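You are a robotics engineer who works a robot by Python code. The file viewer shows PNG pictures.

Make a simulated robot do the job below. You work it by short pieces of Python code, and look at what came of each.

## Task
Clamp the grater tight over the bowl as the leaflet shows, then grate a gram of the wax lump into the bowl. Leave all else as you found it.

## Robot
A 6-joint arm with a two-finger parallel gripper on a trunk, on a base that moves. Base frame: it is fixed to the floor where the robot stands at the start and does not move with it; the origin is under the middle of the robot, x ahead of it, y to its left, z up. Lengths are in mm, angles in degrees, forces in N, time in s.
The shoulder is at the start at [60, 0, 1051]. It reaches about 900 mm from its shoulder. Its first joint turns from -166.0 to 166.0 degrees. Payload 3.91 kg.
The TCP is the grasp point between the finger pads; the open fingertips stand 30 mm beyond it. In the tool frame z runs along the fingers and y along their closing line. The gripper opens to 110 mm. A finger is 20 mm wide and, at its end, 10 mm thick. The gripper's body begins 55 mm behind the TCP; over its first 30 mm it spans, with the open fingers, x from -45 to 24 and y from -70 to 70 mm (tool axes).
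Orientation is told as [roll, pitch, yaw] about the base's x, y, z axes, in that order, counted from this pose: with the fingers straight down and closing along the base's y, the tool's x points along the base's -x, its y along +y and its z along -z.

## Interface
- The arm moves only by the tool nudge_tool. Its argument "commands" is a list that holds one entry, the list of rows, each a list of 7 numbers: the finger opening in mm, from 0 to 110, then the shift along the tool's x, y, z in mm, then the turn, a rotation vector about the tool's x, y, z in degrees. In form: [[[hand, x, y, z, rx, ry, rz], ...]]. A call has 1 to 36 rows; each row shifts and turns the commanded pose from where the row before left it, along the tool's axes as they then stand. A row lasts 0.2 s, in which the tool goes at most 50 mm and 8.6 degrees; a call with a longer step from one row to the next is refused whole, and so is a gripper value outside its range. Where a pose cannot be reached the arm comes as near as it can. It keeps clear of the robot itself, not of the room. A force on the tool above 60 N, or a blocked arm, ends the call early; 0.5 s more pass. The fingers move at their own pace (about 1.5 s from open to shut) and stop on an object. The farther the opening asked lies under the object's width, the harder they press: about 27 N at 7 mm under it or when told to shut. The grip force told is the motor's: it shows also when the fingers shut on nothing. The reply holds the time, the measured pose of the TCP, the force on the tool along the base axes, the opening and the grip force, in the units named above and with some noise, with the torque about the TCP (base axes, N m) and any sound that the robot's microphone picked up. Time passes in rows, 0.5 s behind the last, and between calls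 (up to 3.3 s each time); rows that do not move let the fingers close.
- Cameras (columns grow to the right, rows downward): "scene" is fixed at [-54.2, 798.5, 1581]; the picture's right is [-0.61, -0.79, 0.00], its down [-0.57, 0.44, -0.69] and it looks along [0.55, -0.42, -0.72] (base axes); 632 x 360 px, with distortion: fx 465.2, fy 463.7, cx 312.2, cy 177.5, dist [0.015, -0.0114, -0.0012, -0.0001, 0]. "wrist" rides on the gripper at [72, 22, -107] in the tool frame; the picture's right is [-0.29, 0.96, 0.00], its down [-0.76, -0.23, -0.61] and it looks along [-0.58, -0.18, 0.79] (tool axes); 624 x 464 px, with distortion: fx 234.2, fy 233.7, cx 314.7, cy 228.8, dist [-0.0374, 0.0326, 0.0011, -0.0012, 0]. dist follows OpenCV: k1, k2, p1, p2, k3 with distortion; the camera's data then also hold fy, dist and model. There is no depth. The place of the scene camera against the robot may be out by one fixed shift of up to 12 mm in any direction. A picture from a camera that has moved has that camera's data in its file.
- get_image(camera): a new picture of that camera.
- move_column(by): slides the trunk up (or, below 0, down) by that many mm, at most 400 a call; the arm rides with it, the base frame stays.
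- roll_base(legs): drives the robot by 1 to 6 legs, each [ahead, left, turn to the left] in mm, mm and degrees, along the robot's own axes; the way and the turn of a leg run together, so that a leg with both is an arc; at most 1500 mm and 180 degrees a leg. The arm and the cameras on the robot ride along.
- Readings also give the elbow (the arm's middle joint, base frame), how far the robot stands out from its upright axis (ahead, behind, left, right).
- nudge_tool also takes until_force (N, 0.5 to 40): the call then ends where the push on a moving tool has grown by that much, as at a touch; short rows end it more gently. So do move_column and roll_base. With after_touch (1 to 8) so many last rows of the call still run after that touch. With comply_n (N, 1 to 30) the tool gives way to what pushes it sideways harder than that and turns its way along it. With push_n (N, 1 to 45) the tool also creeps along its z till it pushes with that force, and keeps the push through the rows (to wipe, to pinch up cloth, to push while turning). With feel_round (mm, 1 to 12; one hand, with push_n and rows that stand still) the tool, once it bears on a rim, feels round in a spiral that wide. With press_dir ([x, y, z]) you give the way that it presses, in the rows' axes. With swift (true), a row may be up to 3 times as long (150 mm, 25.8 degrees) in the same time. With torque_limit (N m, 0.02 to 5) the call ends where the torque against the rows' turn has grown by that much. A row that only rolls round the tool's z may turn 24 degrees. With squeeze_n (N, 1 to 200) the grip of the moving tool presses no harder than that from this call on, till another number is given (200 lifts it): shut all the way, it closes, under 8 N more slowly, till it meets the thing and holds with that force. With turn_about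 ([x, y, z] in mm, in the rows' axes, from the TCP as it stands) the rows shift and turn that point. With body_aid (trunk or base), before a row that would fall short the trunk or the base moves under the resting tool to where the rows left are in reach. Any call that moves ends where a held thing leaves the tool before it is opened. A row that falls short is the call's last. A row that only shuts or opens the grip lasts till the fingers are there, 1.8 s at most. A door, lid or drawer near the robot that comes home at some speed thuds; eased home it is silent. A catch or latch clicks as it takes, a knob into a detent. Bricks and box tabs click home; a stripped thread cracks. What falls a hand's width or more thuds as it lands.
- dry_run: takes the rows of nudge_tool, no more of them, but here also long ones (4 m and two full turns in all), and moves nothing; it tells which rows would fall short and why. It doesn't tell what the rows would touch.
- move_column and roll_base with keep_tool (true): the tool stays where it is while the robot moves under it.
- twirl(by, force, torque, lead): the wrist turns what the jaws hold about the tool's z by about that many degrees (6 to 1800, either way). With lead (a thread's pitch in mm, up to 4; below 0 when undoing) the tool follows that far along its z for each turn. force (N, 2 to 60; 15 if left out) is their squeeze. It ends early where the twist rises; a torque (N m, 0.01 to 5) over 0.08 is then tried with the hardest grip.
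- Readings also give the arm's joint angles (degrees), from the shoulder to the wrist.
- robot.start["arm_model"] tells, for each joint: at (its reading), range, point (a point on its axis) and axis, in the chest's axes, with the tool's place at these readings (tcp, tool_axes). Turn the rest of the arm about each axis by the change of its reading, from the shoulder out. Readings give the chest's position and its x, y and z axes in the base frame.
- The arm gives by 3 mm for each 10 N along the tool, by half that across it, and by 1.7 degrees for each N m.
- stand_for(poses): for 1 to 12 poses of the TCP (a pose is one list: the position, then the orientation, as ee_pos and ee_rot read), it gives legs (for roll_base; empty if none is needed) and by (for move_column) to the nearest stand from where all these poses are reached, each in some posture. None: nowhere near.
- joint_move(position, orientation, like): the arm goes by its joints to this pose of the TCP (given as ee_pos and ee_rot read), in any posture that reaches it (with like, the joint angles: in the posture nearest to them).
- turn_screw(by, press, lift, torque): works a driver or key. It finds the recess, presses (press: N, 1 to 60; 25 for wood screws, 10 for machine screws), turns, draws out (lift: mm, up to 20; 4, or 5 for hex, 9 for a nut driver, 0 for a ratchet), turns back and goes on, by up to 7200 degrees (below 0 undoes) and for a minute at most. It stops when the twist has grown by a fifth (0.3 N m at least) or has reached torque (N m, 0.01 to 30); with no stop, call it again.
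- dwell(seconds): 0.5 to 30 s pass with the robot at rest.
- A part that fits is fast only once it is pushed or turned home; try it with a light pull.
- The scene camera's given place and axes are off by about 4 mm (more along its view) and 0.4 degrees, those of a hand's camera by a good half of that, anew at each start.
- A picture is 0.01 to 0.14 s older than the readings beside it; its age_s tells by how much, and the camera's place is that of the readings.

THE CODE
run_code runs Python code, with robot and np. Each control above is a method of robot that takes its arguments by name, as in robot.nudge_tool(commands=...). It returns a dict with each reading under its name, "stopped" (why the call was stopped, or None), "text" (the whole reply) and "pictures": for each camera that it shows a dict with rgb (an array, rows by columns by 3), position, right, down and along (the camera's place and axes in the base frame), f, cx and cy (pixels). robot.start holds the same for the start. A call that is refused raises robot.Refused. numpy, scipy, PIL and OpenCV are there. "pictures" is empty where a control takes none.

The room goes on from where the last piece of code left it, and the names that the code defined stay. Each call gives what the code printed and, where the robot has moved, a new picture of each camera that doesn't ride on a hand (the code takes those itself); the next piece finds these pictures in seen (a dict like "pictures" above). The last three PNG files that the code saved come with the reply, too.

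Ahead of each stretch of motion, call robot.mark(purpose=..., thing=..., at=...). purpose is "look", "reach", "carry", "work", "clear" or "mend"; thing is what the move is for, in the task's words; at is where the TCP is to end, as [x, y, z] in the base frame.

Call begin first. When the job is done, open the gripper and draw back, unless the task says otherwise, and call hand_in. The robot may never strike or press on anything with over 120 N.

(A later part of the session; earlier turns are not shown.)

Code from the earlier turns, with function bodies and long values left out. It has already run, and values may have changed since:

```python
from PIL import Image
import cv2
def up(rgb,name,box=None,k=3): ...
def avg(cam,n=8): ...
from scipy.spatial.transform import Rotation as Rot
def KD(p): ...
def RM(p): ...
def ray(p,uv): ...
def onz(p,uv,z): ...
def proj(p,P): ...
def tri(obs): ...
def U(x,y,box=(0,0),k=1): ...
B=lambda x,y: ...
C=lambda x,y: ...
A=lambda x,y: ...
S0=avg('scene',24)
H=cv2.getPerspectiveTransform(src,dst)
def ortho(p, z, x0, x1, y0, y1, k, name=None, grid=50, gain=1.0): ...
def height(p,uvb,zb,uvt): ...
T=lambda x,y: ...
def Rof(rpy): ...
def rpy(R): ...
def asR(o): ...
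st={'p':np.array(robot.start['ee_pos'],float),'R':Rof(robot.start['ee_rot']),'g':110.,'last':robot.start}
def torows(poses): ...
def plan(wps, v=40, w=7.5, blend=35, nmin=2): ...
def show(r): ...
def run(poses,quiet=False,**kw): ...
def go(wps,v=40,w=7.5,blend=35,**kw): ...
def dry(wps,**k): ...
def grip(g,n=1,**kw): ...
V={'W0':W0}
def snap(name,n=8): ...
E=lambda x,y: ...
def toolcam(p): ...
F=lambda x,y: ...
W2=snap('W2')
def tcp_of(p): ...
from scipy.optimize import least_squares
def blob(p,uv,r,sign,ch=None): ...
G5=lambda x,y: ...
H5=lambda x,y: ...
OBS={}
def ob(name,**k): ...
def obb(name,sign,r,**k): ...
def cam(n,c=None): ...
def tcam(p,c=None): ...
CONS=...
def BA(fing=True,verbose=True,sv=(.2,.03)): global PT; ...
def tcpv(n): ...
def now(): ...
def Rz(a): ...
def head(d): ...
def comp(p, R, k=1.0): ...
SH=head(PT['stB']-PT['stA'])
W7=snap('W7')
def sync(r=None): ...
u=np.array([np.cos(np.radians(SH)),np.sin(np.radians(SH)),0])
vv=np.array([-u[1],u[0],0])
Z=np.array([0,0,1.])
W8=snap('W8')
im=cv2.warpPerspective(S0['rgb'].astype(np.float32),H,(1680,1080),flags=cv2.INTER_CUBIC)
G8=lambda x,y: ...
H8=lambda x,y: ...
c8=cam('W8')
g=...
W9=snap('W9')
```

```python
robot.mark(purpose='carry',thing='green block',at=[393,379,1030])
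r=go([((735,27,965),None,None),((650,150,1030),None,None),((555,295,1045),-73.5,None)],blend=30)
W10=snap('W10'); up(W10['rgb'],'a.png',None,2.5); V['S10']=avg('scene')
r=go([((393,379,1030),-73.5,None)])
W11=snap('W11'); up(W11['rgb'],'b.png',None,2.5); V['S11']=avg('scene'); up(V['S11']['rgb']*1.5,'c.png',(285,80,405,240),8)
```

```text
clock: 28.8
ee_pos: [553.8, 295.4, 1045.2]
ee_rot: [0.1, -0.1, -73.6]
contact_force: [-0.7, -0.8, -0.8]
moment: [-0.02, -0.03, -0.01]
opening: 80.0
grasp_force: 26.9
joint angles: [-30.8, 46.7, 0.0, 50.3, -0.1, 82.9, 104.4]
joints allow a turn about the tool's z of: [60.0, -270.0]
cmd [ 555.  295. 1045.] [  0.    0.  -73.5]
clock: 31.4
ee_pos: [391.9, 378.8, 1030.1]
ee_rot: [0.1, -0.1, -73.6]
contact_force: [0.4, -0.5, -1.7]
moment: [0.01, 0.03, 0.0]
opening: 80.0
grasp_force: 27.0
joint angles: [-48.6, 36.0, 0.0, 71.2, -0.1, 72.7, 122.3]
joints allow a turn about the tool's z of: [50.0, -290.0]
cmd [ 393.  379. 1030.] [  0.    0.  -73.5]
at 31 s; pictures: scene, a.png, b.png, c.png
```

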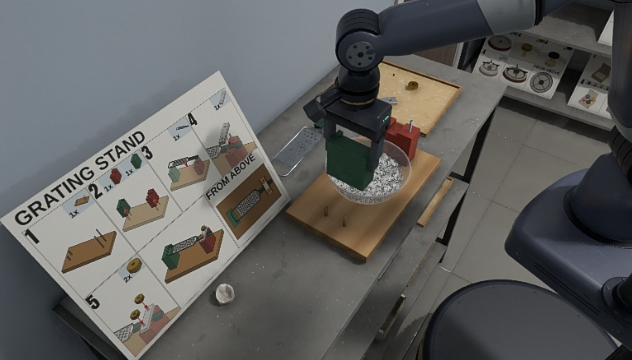

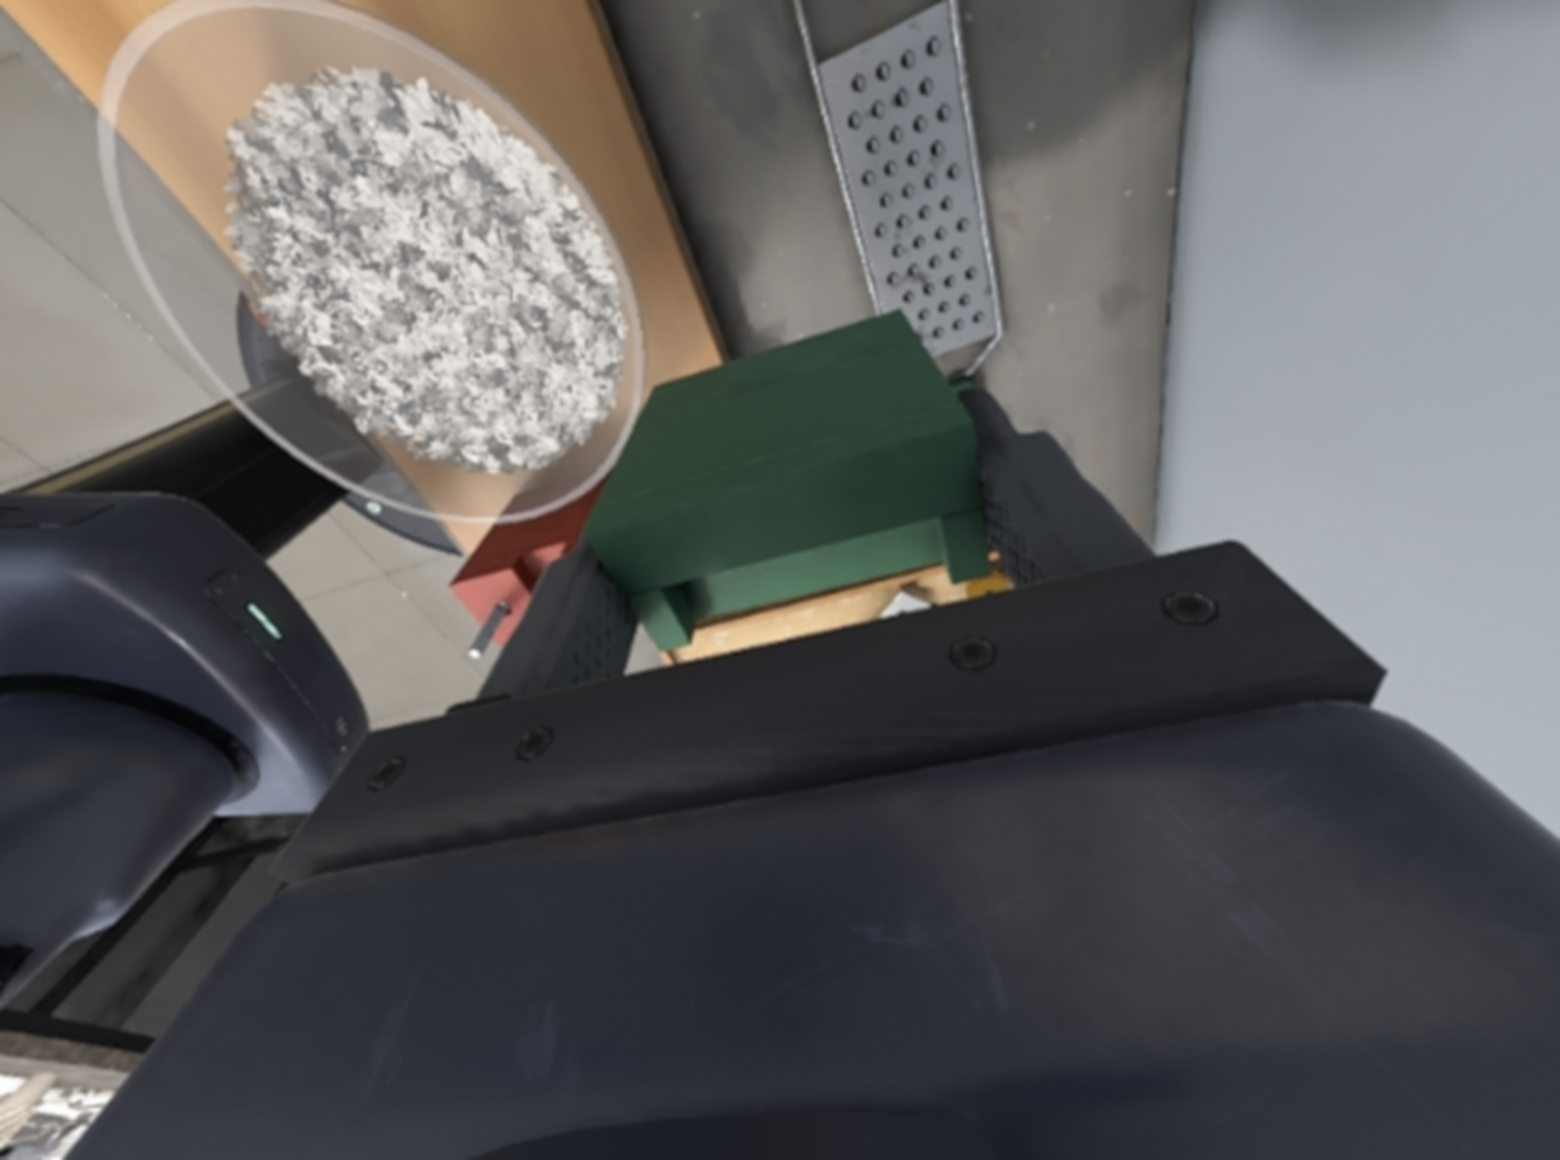

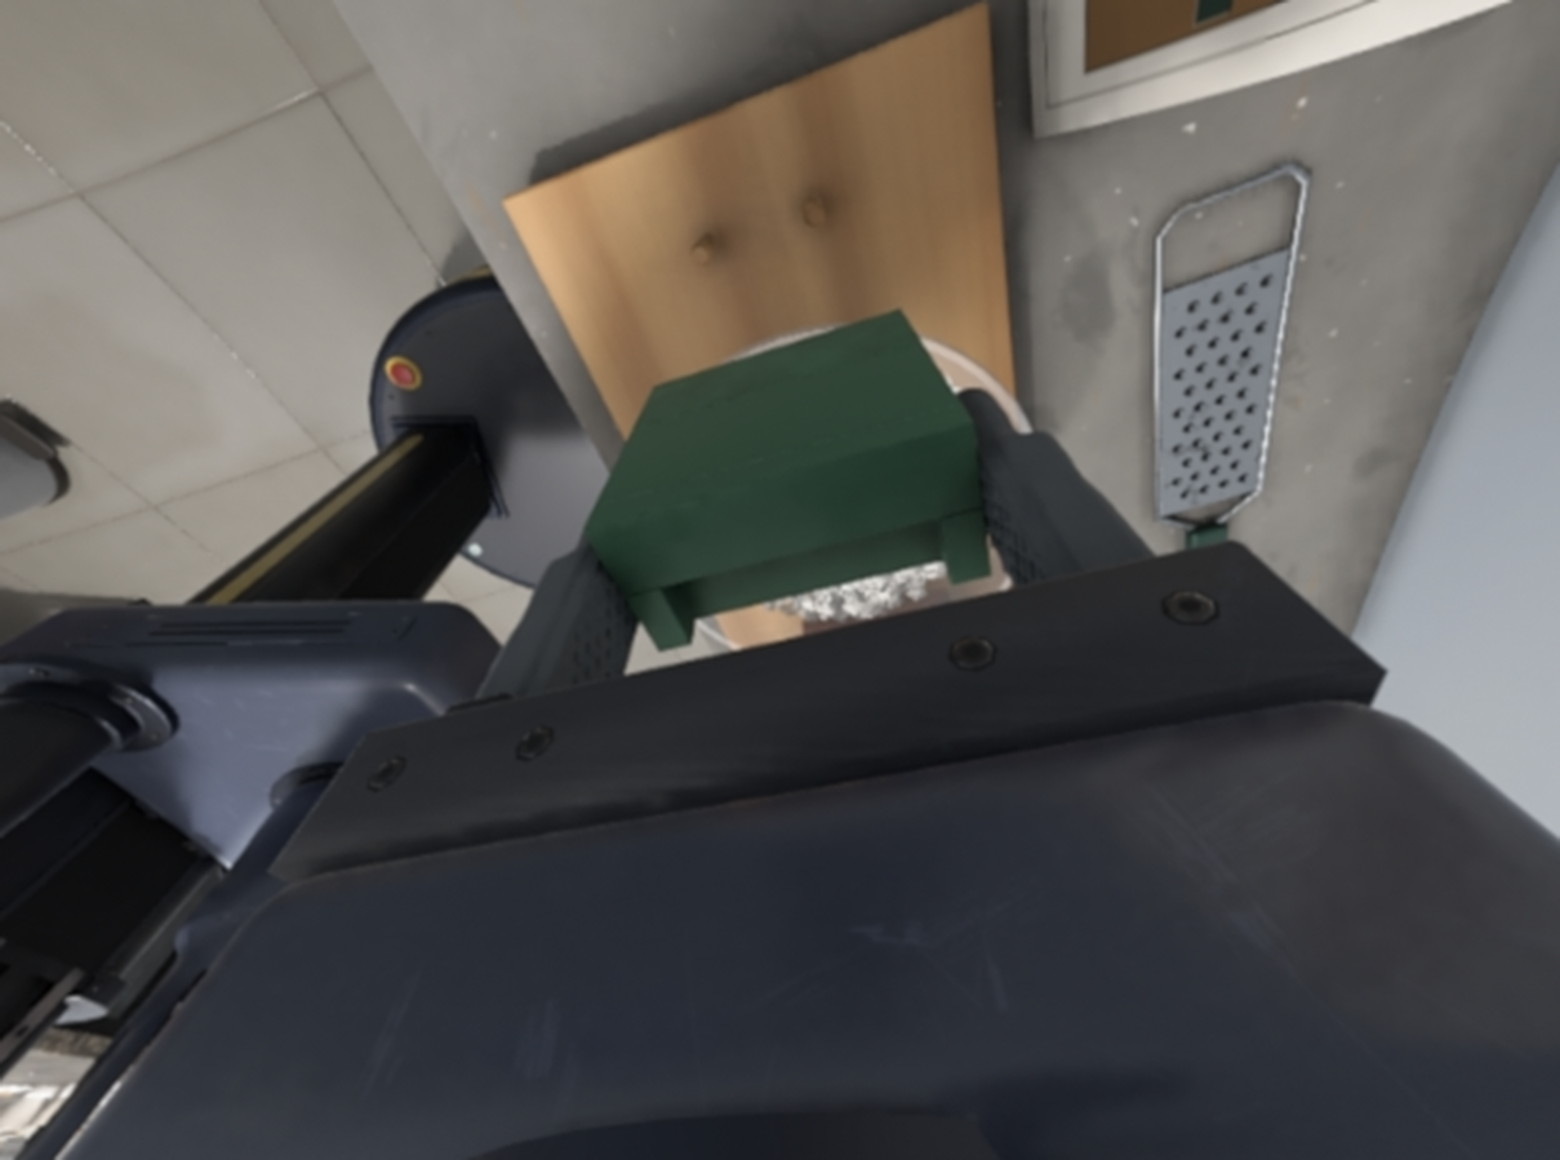

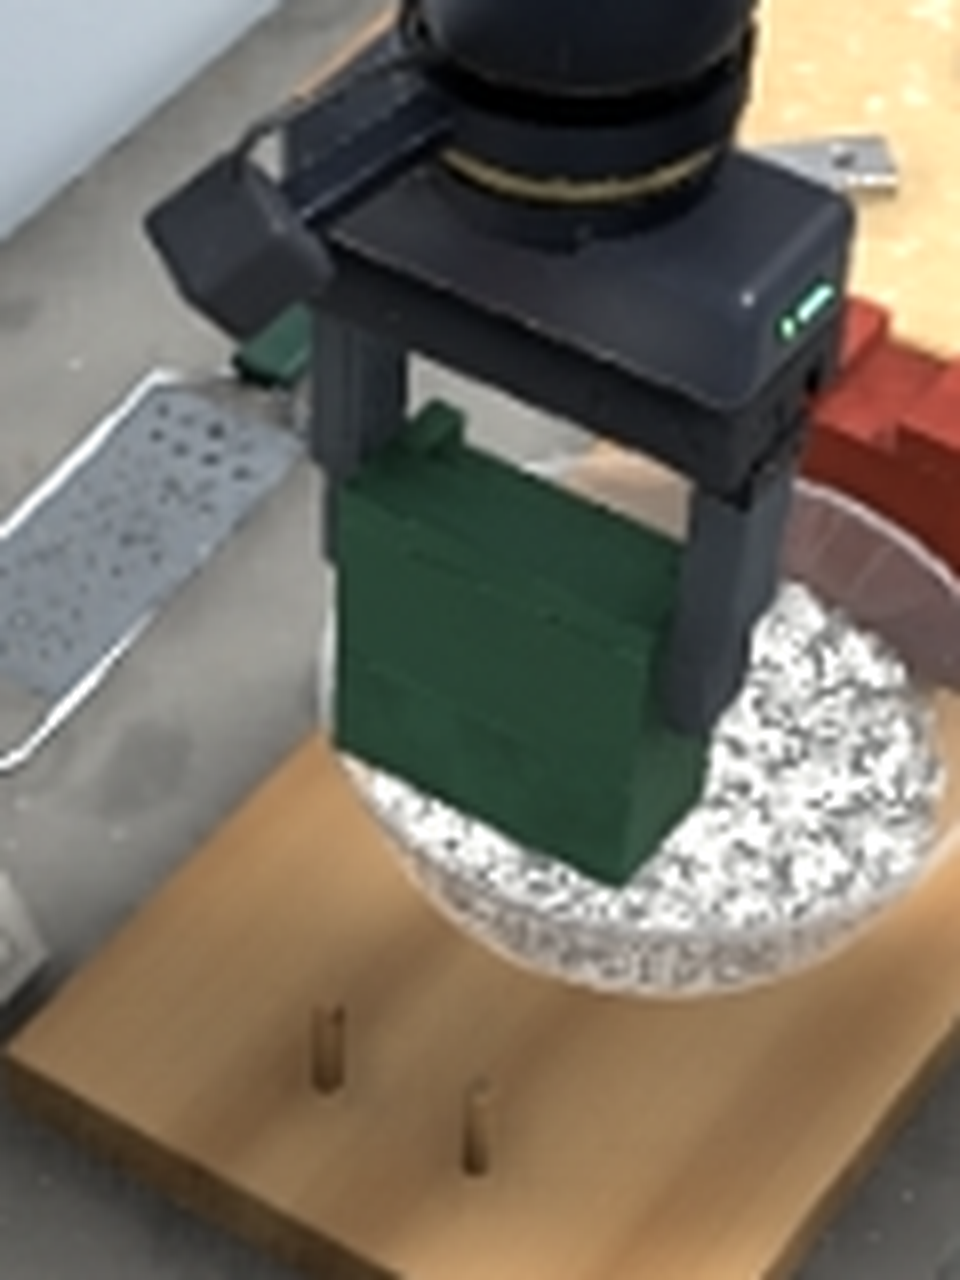

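```python
W11=snap('W11',20)
up((W11['rgb']-60)*2.2,'a.png',(270,68,345,115),16)
up(W11['rgb']*2,'b.png',(225,115,410,270),7)
up(W10['rgb']*1.3,'c.png',(310,0,410,160),8)
```

```text
at 31 s; pictures: a.png, b.png, c.png
```

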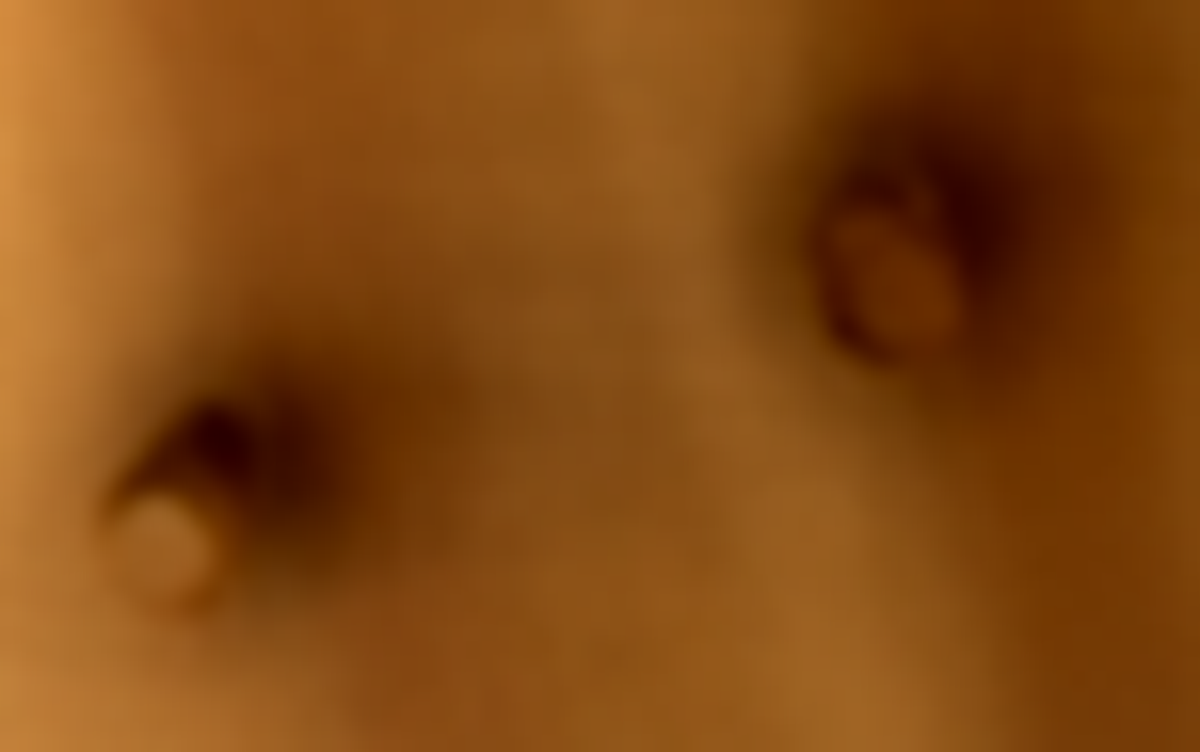

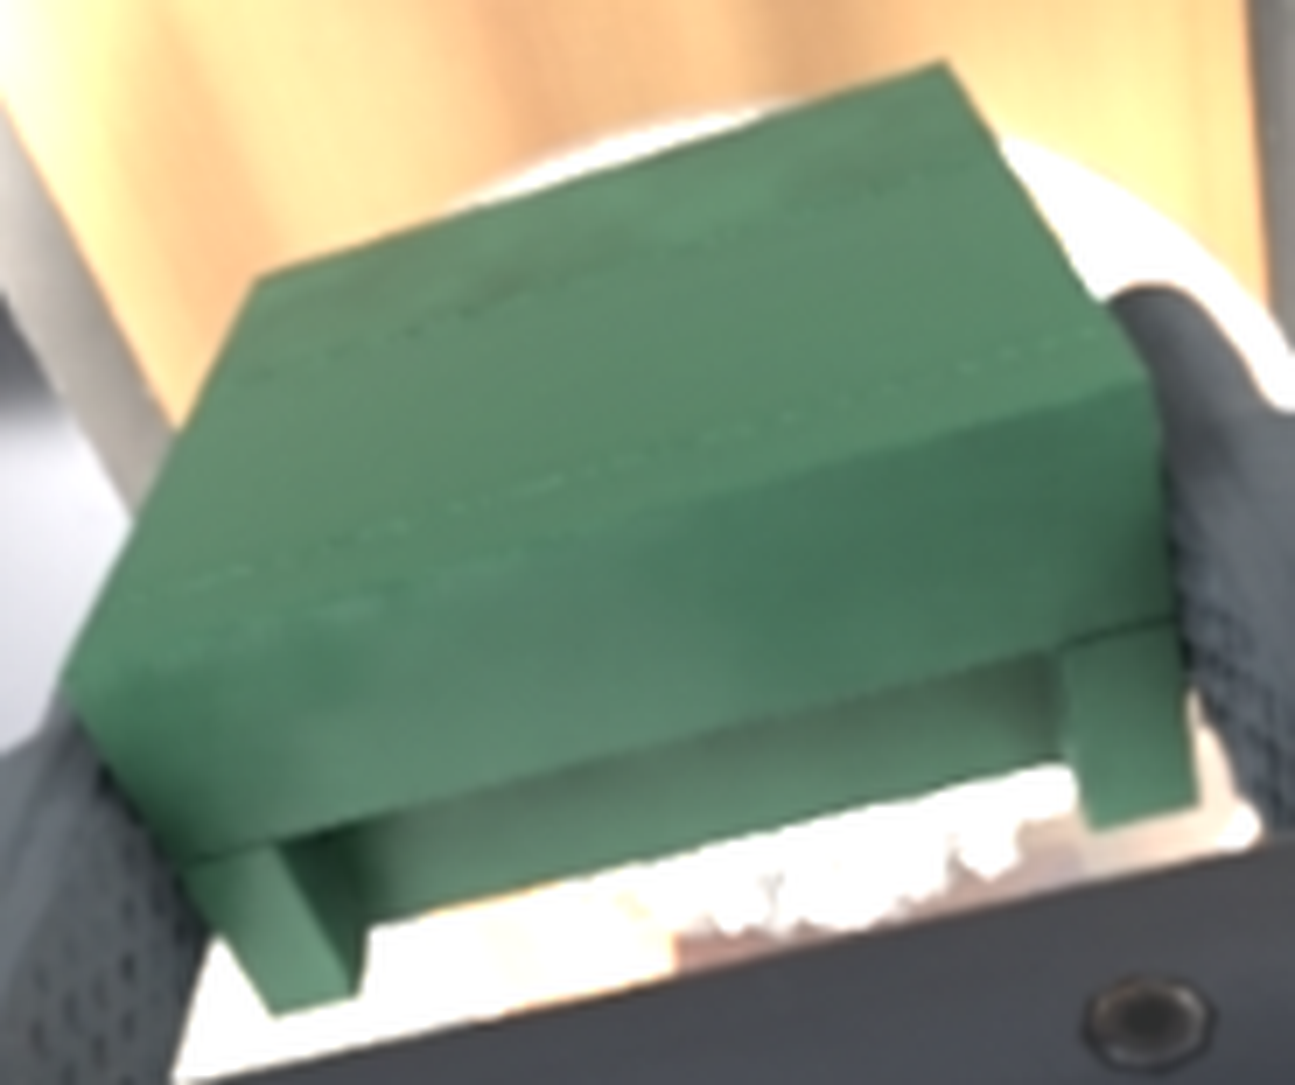

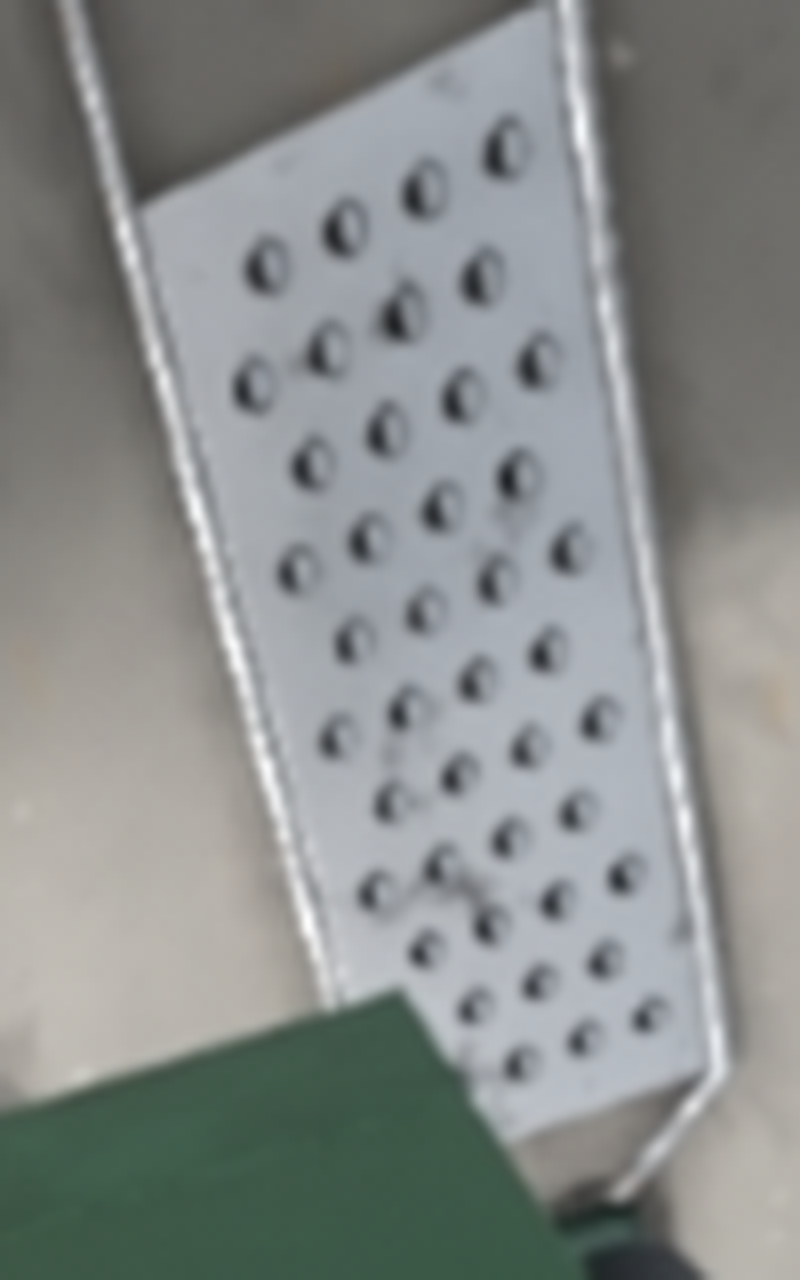

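```python
Ga=lambda x,y:U(x,y,(270,68),16); Gb=lambda x,y:U(x,y,(225,115),7); Hc=lambda x,y:U(x,y,(285,80),8)
ob('dA',W11=Ga(163,548),S11=Hc(481,1094),S=B(427,979)); ob('dB',W11=Ga(903,298),S11=Hc(329,1003),S=B(327,923))
ob('dbA',W11=Ga(222,452),S11=Hc(476,1166),S=B(424,1028)); ob('dbB',W11=Ga(872,232),S11=Hc(328,1083),S=B(329,978))
ob('board_nl',W11=E(502,200),S=B(530,1187)); ob('board_fl',W11=E(988,1),S=B(127,958))
ob('hg_b1',W11=Gb(945,57),S11=Hc(333,746)); ob('hg_b2',W11=Gb(256,277),S11=Hc(621,888)); ob('hg_t1',W11=Gb(1150,378),S11=Hc(338,486)); ob('hg_t2',W11=Gb(58,684),S11=Hc(647,629)); ob('hg_t4',W11=Gb(1200,803),S11=Hc(433,396))
obb('stA',1,3,W10=E(474,653))
CONS.append(lambda P:np.r_[(P['dA']-P['dbA'])[:2]/.1,(P['dB']-P['dbB'])[:2]/.1,(P['dA']-P['dB'])[2]/.1,[(P[k]-P['board_fr'])[2]/.2 for k in ('dbA','dbB','board_nl','board_fl')]])
BA(verbose=False)
def uv_(P): P=np.array(P); return np.array([P@u,P@vv,P[2]])
def xyz(a,b,z): return a*u+b*vv+z*Z
for n in ['dA','dB','stA','stB','board_nl','board_fl','board_nr','board_fr']: print(n,PT[n],uv_(PT[n]))
t,R=tcpv('W11')
for n in ['hg_b1','hg_b2','hg_t1','hg_t2','hg_t4']: print(n,R.T@(PT[n]-t))
# box fit in the tool frame
tcm=tcam(W11); obs=np.array([Gb(945,57),Gb(256,277),Gb(1150,378),Gb(58,684),Gb(1200,803),Gb(275,1020)])
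def box(x):
    w,h=x[6],x[7]; L=39.9
    P=np.array([[w,L,0],[w,-L,0],[w,L,-h],[w,-L,-h],[-w,L,-h],[-w,-L,-h]]); return Rot.from_rotvec(x[3:6],degrees=True).apply(P)+x[:3]
s=least_squares(lambda x:np.r_[(proj(tcm,box(x))-obs).ravel()/.3,(x[7]-82.5)/1,(x[2]-79)/1],[0,0,79,0,0,0,18.5,82]); print(s.x,s.fun); gx=s.x
```

```text
he [-3.09 -1.57  1.44 -0.1   0.04  0.03] [0.36 0.29 0.97 0.05 0.06 0.04] sc [ 9.83 -1.46 -0.7   0.26 -0.16  0.13] cost 86.15947217773042 187
S 0.28 None [('tablec', array([-0.3,  1. ]))]
S11 0.28 None [('dA', array([ 0.1, -1. ]))]
S5 0.19 None []
S8 0.2 None []
W0 0.34 [-0.16  0.18 -0.04 -0.01  0.01  0.06] [('tray1', array([0.1, 1. ])), ('rt3', array([ 0.3, -0.9]))]
W1 0.2 [ 0.09 -0.12 -0.24 -0.02  0.   -0.02] [('board_fr', array([-1. , -0.1]))]
W10 0.03 [-0.01  0.01 -0.    0.   -0.   -0.  ] []
W11 0.2 [ 0.11  0.05 -0.06 -0.01 -0.01 -0.  ] []
W2 0.19 [ 0.07 -0.05  0.57  0.02  0.   -0.02] []
W4 0.26 [ 0.1   0.03  0.18  0.01 -0.02  0.01] []
W5 0.19 [-0.17 -0.04 -0.06  0.    0.02  0.01] []
W7 0.22 [-0.22 -0.14 -0.1  -0.01  0.01 -0.  ] []
W8 0.14 [ 0.15  0.08  0.02  0.   -0.01 -0.01] []
[array([  9.61, -55.93,  30.  ]), array([ -9.99, -56.09,  30.  ]), array([ 9.57, 56.  , 30.  ]), array([-9.61, 55.95, 30.  ])]
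dA [359.72 413.32 893.52] [462.75 293.42 893.52]
dB [402.06 425.5  893.53] [506.8  293.01 893.53]
stA [420.51 189.86 973.42] [457.21  61.91 973.42]
stB [476.11 206.37 973.43] [515.22  61.86 973.43]
board_nl [279.42 428.81 862.01] [390.21 331.19 862.01]
board_fl [460.28 483.18 861.95] [579.07 331.66 861.95]
board_nr [371.87 124.02 861.94] [391.8   12.69 861.94]
board_fr [552.02 177.87 861.97] [579.83  12.87 861.97]
hg_b1 [20.09 39.26 76.39]
hg_b2 [ 19.49 -39.15  75.86]
hg_t1 [18.74 39.92 -4.75]
hg_t2 [ 18.65 -38.66  -6.11]
hg_t4 [-16.84  39.7   -5.67]
[ 0.46 -0.13 79.22  0.27  0.84 -0.43 18.63 82.82] [ 0.29 -0.22 -0.53  0.13 -0.64  0.14  0.73 -0.3   0.71  0.09 -0.62  0.18
  0.32  0.22]
at 31 s; pictures: none, as the robot has not moved
```

```python
DC=(PT['dA']+PT['dB'])/2; bot=gx[:3]
Rt=Rof([0,0,-73.35])@Rot.from_rotvec(gx[3:6]*.85,degrees=True).as_matrix().T; pt=DC-Rt@bot; print(pt,rpy(Rt))
robot.mark(purpose='carry',thing='green block',at=list(pt-[0,0,31.5]))
off=np.array([0.4,0.2,0.5])
r=go([(pt+off+[0,0,52],Rt,None),(pt+off+[0,0,5],Rt,None)],v=18,blend=15,quiet=True)
t,Q=now(); e=t+Q@bot-DC; print('bottom err',e,rpy(Q),r['contact_force'])
if np.linalg.norm(e[:2])<2 and not r['stopped']:
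    p0=st['p']-[e[0]*.55,e[1]*.55,2]
    r=go([(p0,None,None),(p0-[0,0,39],None,None)],v=4,blend=1,until_force=6)
    t,Q=now(); print('bottom err',t+Q@bot-DC,rpy(Q))
```

```text
[380.56 419.85 972.75] [  0.23  -0.71 -73.72]
bottom err [ 0.54 -0.22  4.87] [  0.46  -0.85 -73.62] [-0.4, 0.0, -2.2]
clock: 36.5
ee_pos: [380.6, 419.8, 941.9]
ee_rot: [0.3, -0.7, -73.6]
contact_force: [1.2, -0.5, 0.4]
moment: [0.04, 0.0, 0.02]
opening: 80.0
grasp_force: 27.0
joint angles: [-52.9, 45.9, 0.0, 70.8, -0.8, 63.4, 126.8]
elbow: [206.0, 192.0, 1327.3]
joints allow a turn about the tool's z of: [40.0, -300.0]
trunk travel left (down, up): [-491.0, 99.0]
robot x, y, heading: [-0.4, 4.2, -0.0]
stands out: [441.0, 296.0, 523.0, 296.0]
chest position: [1.1, 1.4, 1050.8]
chest axes: [[1.0, 0.0, -0.0006], [0.0, 1.0, -0.0015], [0.0006, 0.0015, 1.0]]
stopped in row 13: the force on the tool changed by as much as was asked; the commanded pose now lies on the row's line, as far along as the tool got
cmd [380.66 420.17 937.25] [  0.23  -0.71 -73.72]
bottom err [  0.27  -0.2  -30.99] [  0.39  -0.79 -73.63]
at 37 s; pictures: scene
```

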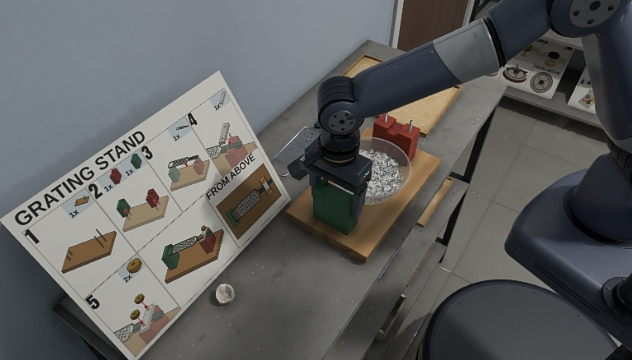

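```python
st['R']=Rt; st['p']=np.array([380.66,420.17,now()[0][2]]); pG=st['p'].copy()
robot.mark(purpose='work',thing='green block',at=list(pG))
r=run([(pG-[0,0,3],Rt,66),(pG-[0,0,5],Rt,66)],quiet=True); print(r['contact_force'],now()[0])
def orthouv(n,z,u0,u1,v0,v1,k,name=None,grid=10,gain=1.):
    q=dict(cam(n) if isinstance(n,str) else n); M=np.array([u,vv,Z]); q['position']=M@q['position']
    for kk in ('right','down','along'): q[kk]=M@q[kk]
    return ortho(q,z,u0,u1,v0,v1,k,name,grid,gain)
Gc=lambda x,y:U(x,y,(310,0),8)
def tr(**k):
    X,e=tri([(cam(v),c) for v,c in k.items()]); return uv_(X),e
print('blade nl',tr(W10=Gc(140,208),W11=E(1164,294)))
print('blade fl',tr(W10=Gc(550,2),W11=E(1289,249)))
print('blade fr',tr(W10=Gc(722,1072),W11=E(1257,495),W4=E(1389,56),W1=E(1404,468)))
print('blade nr',tr(W11=E(1158,516),W4=E(1244,49),W1=E(1394,375),W7=E(1385,142),W5=E(1173,29)))
print('handle end n',tr(W4=E(1156,333),W5=E(1201,281),W7=E(1368,458)))
print('handle end f',tr(W4=E(1194,338),W5=E(1248,270),W7=E(1444,446)))
ims=[orthouv('W11',846,630,730,10,310,5),orthouv('W4',846,630,730,10,310,5),orthouv('W7',846,630,730,10,310,5)]
Image.fromarray(np.vstack(ims)).save('a.png')
up(W7['rgb']*1.5,'b.png',(530,0,624,200),6)
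up(W2['rgb']*1.5,'c.png',(520,170,624,260),10)
```

```text
[-0.1, -2.3, 11.3] [381.4  420.09 941.59]
blade nl (array([656.21, 209.28, 840.34]), [0.47, 0.47])
blade fl (array([707.76, 212.07, 839.88]), [0.52, 0.52])
blade fr (array([715.89,  81.25, 844.43]), [1.75, 1.94, 1.13, 0.48])
blade nr (array([661.92,  78.33, 842.36]), [1.54, 0.22, 1.6, 1.14, 1.44])
handle end n (array([684.62, -25.85, 846.34]), [0.3, 0.44, 0.19])
handle end f (array([702.64, -24.85, 851.21]), [0.69, 0.53, 0.3])
at 37 s; pictures: scene, a.png, b.png, c.png
```

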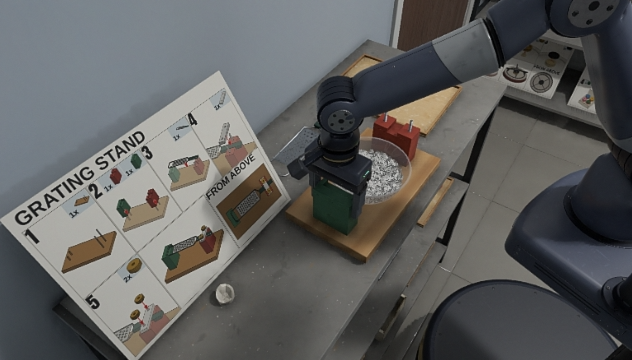

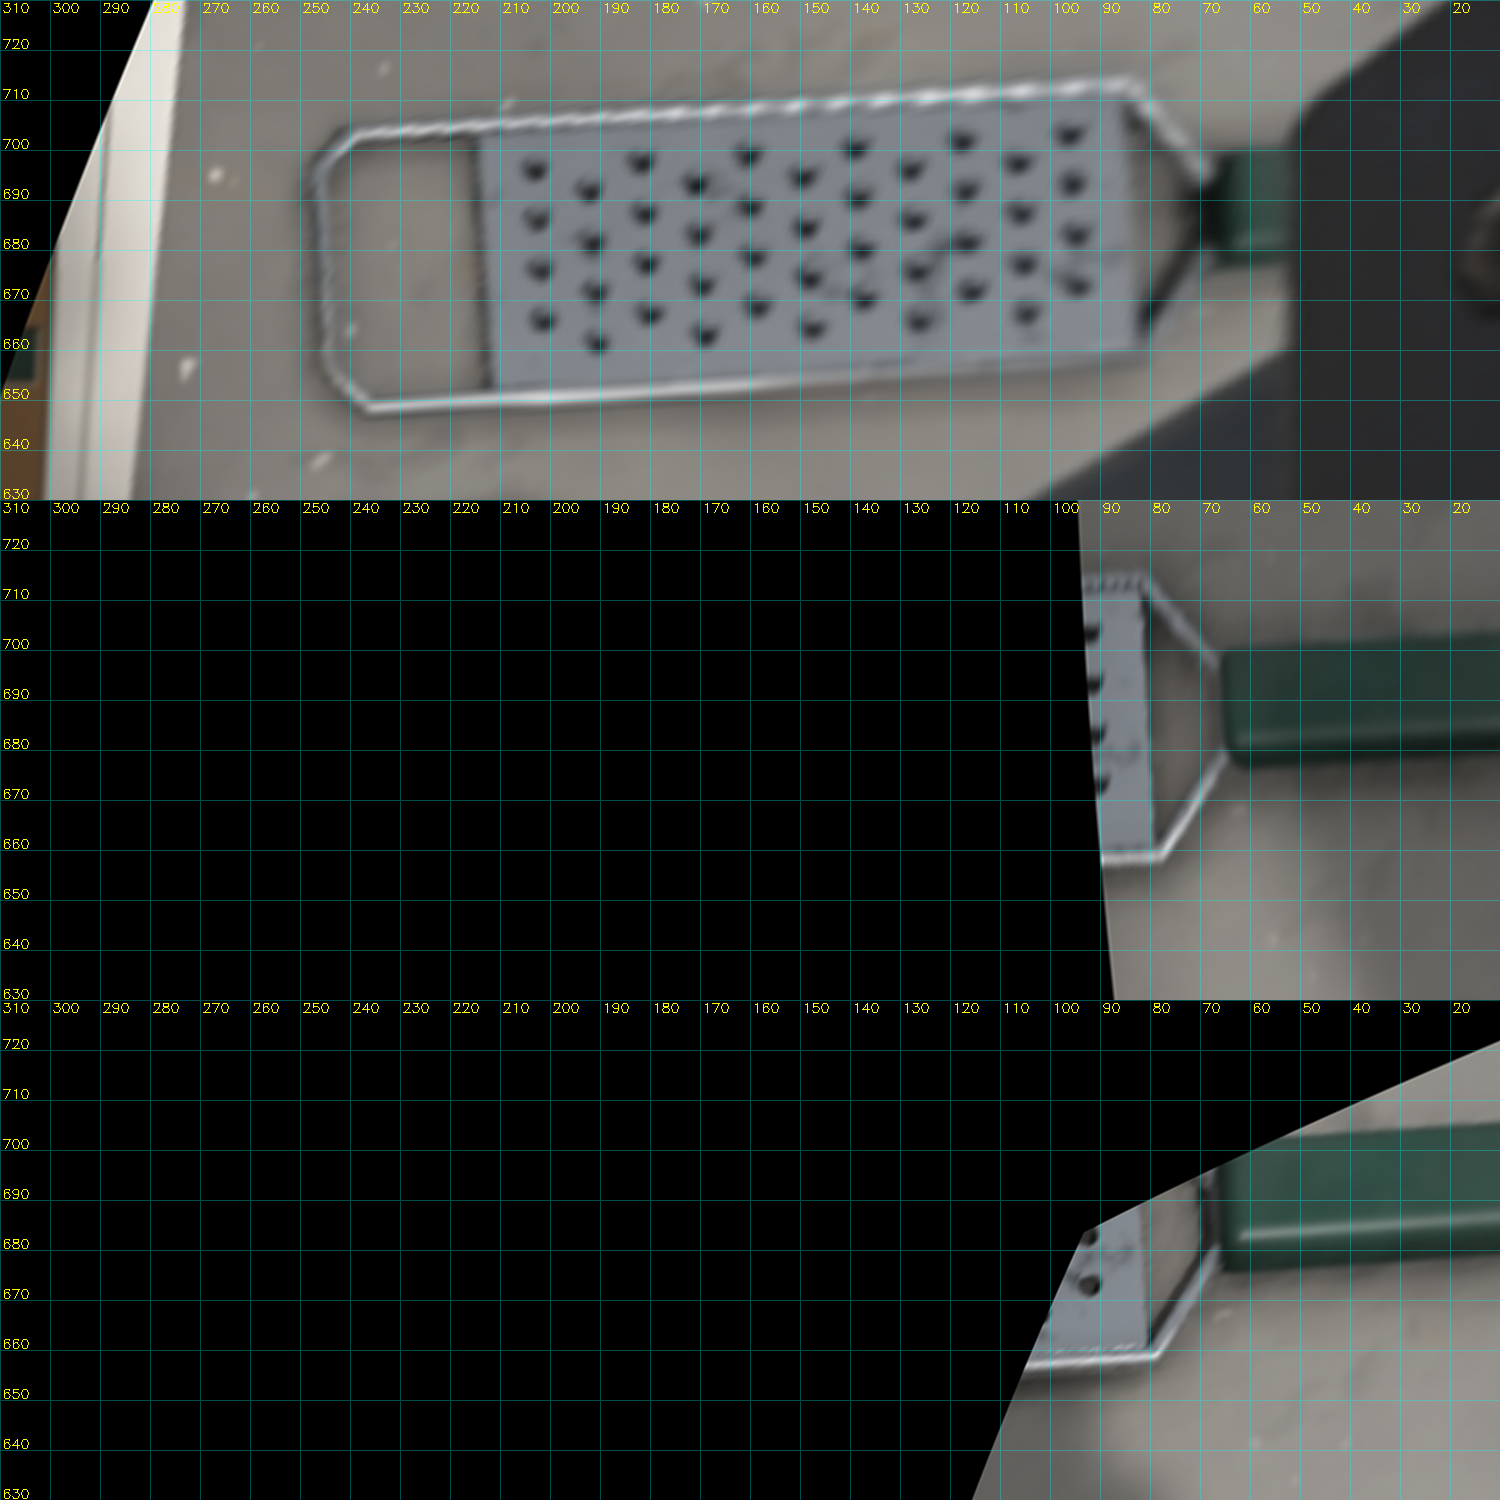

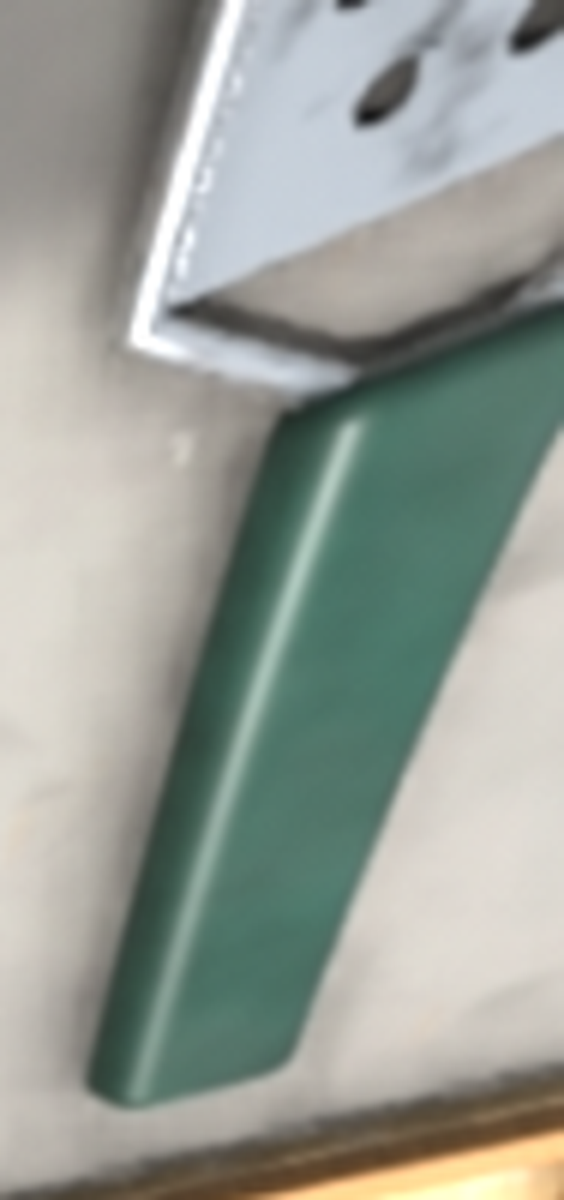

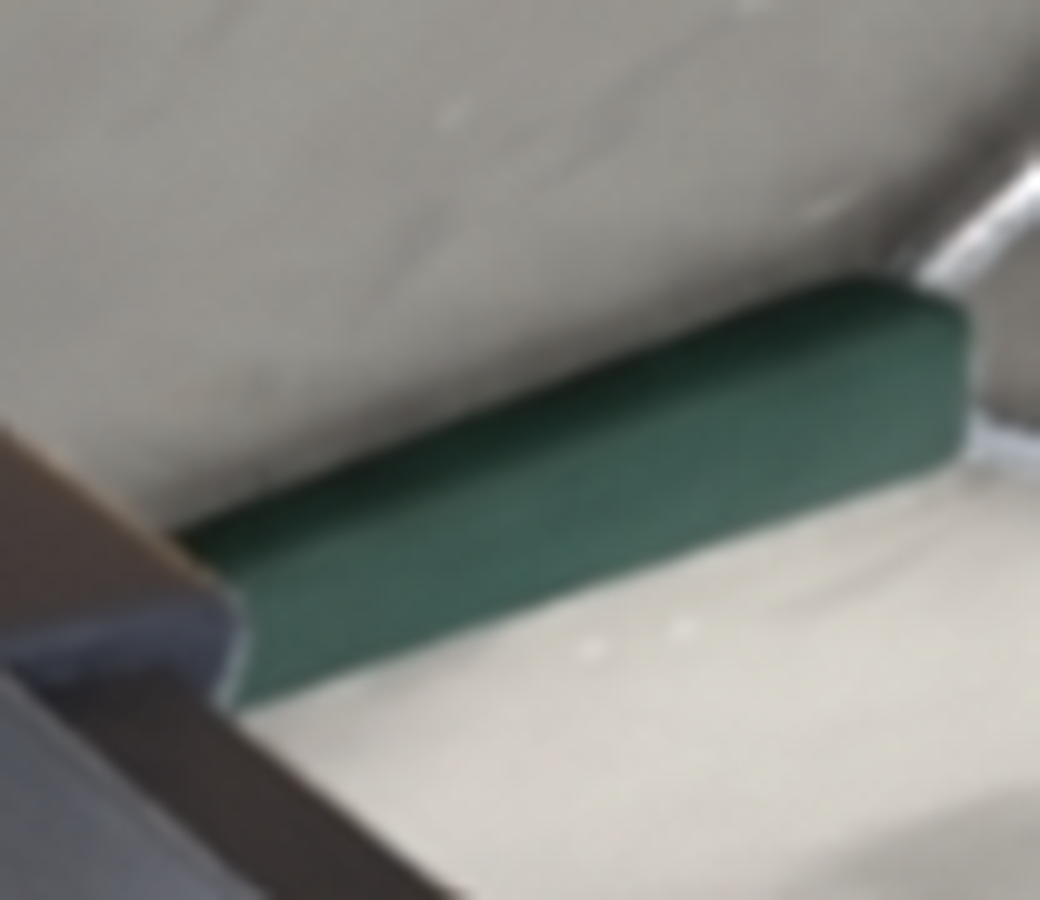

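```python
robot.mark(purpose='clear',thing='green block',at=list(pG))
r=run([(pG,Rt,94),(pG,Rt,94)],quiet=True); print(r['opening'],r['contact_force'])
W12=snap('W12')
pg=xyz(689.7,53,870.5); yg=SH+3.6-90
robot.mark(purpose='reach',thing='grater',at=list(pg))
r=go([(pG+[0,0,72],None,94),(xyz(640,105,990),yg,55),(pg+[0,0,42],yg,48)],blend=30)
W13=snap('W13'); up(W13['rgb'],'a.png',None,2.5); print(uv_(now()[0]))
V['S13']=avg('scene'); up(V['S13']['rgb']*1.5,'c.png',(295,105,425,245),9)
orthouv('W13',847,640,740,-40,160,7,'b.png')
```

```text
94.1 [-0.3, -0.4, 0.3]
clock: 41.2
ee_pos: [645.6, 246.5, 913.0]
ee_rot: [0.0, -0.1, -69.8]
contact_force: [-0.4, -0.9, -0.5]
moment: [-0.04, 0.01, 0.02]
opening: 48.9
grasp_force: 0.1
joint angles: [-22.9, 64.7, 0.0, 40.1, -0.1, 75.1, 92.7]
joints allow a turn about the tool's z of: [80.0, -260.0]
cmd [645.86 247.7  912.5 ] [  0.     0.   -69.81]
[688.52  53.9  912.04]
at 41 s; pictures: scene, a.png, c.png, b.png
```

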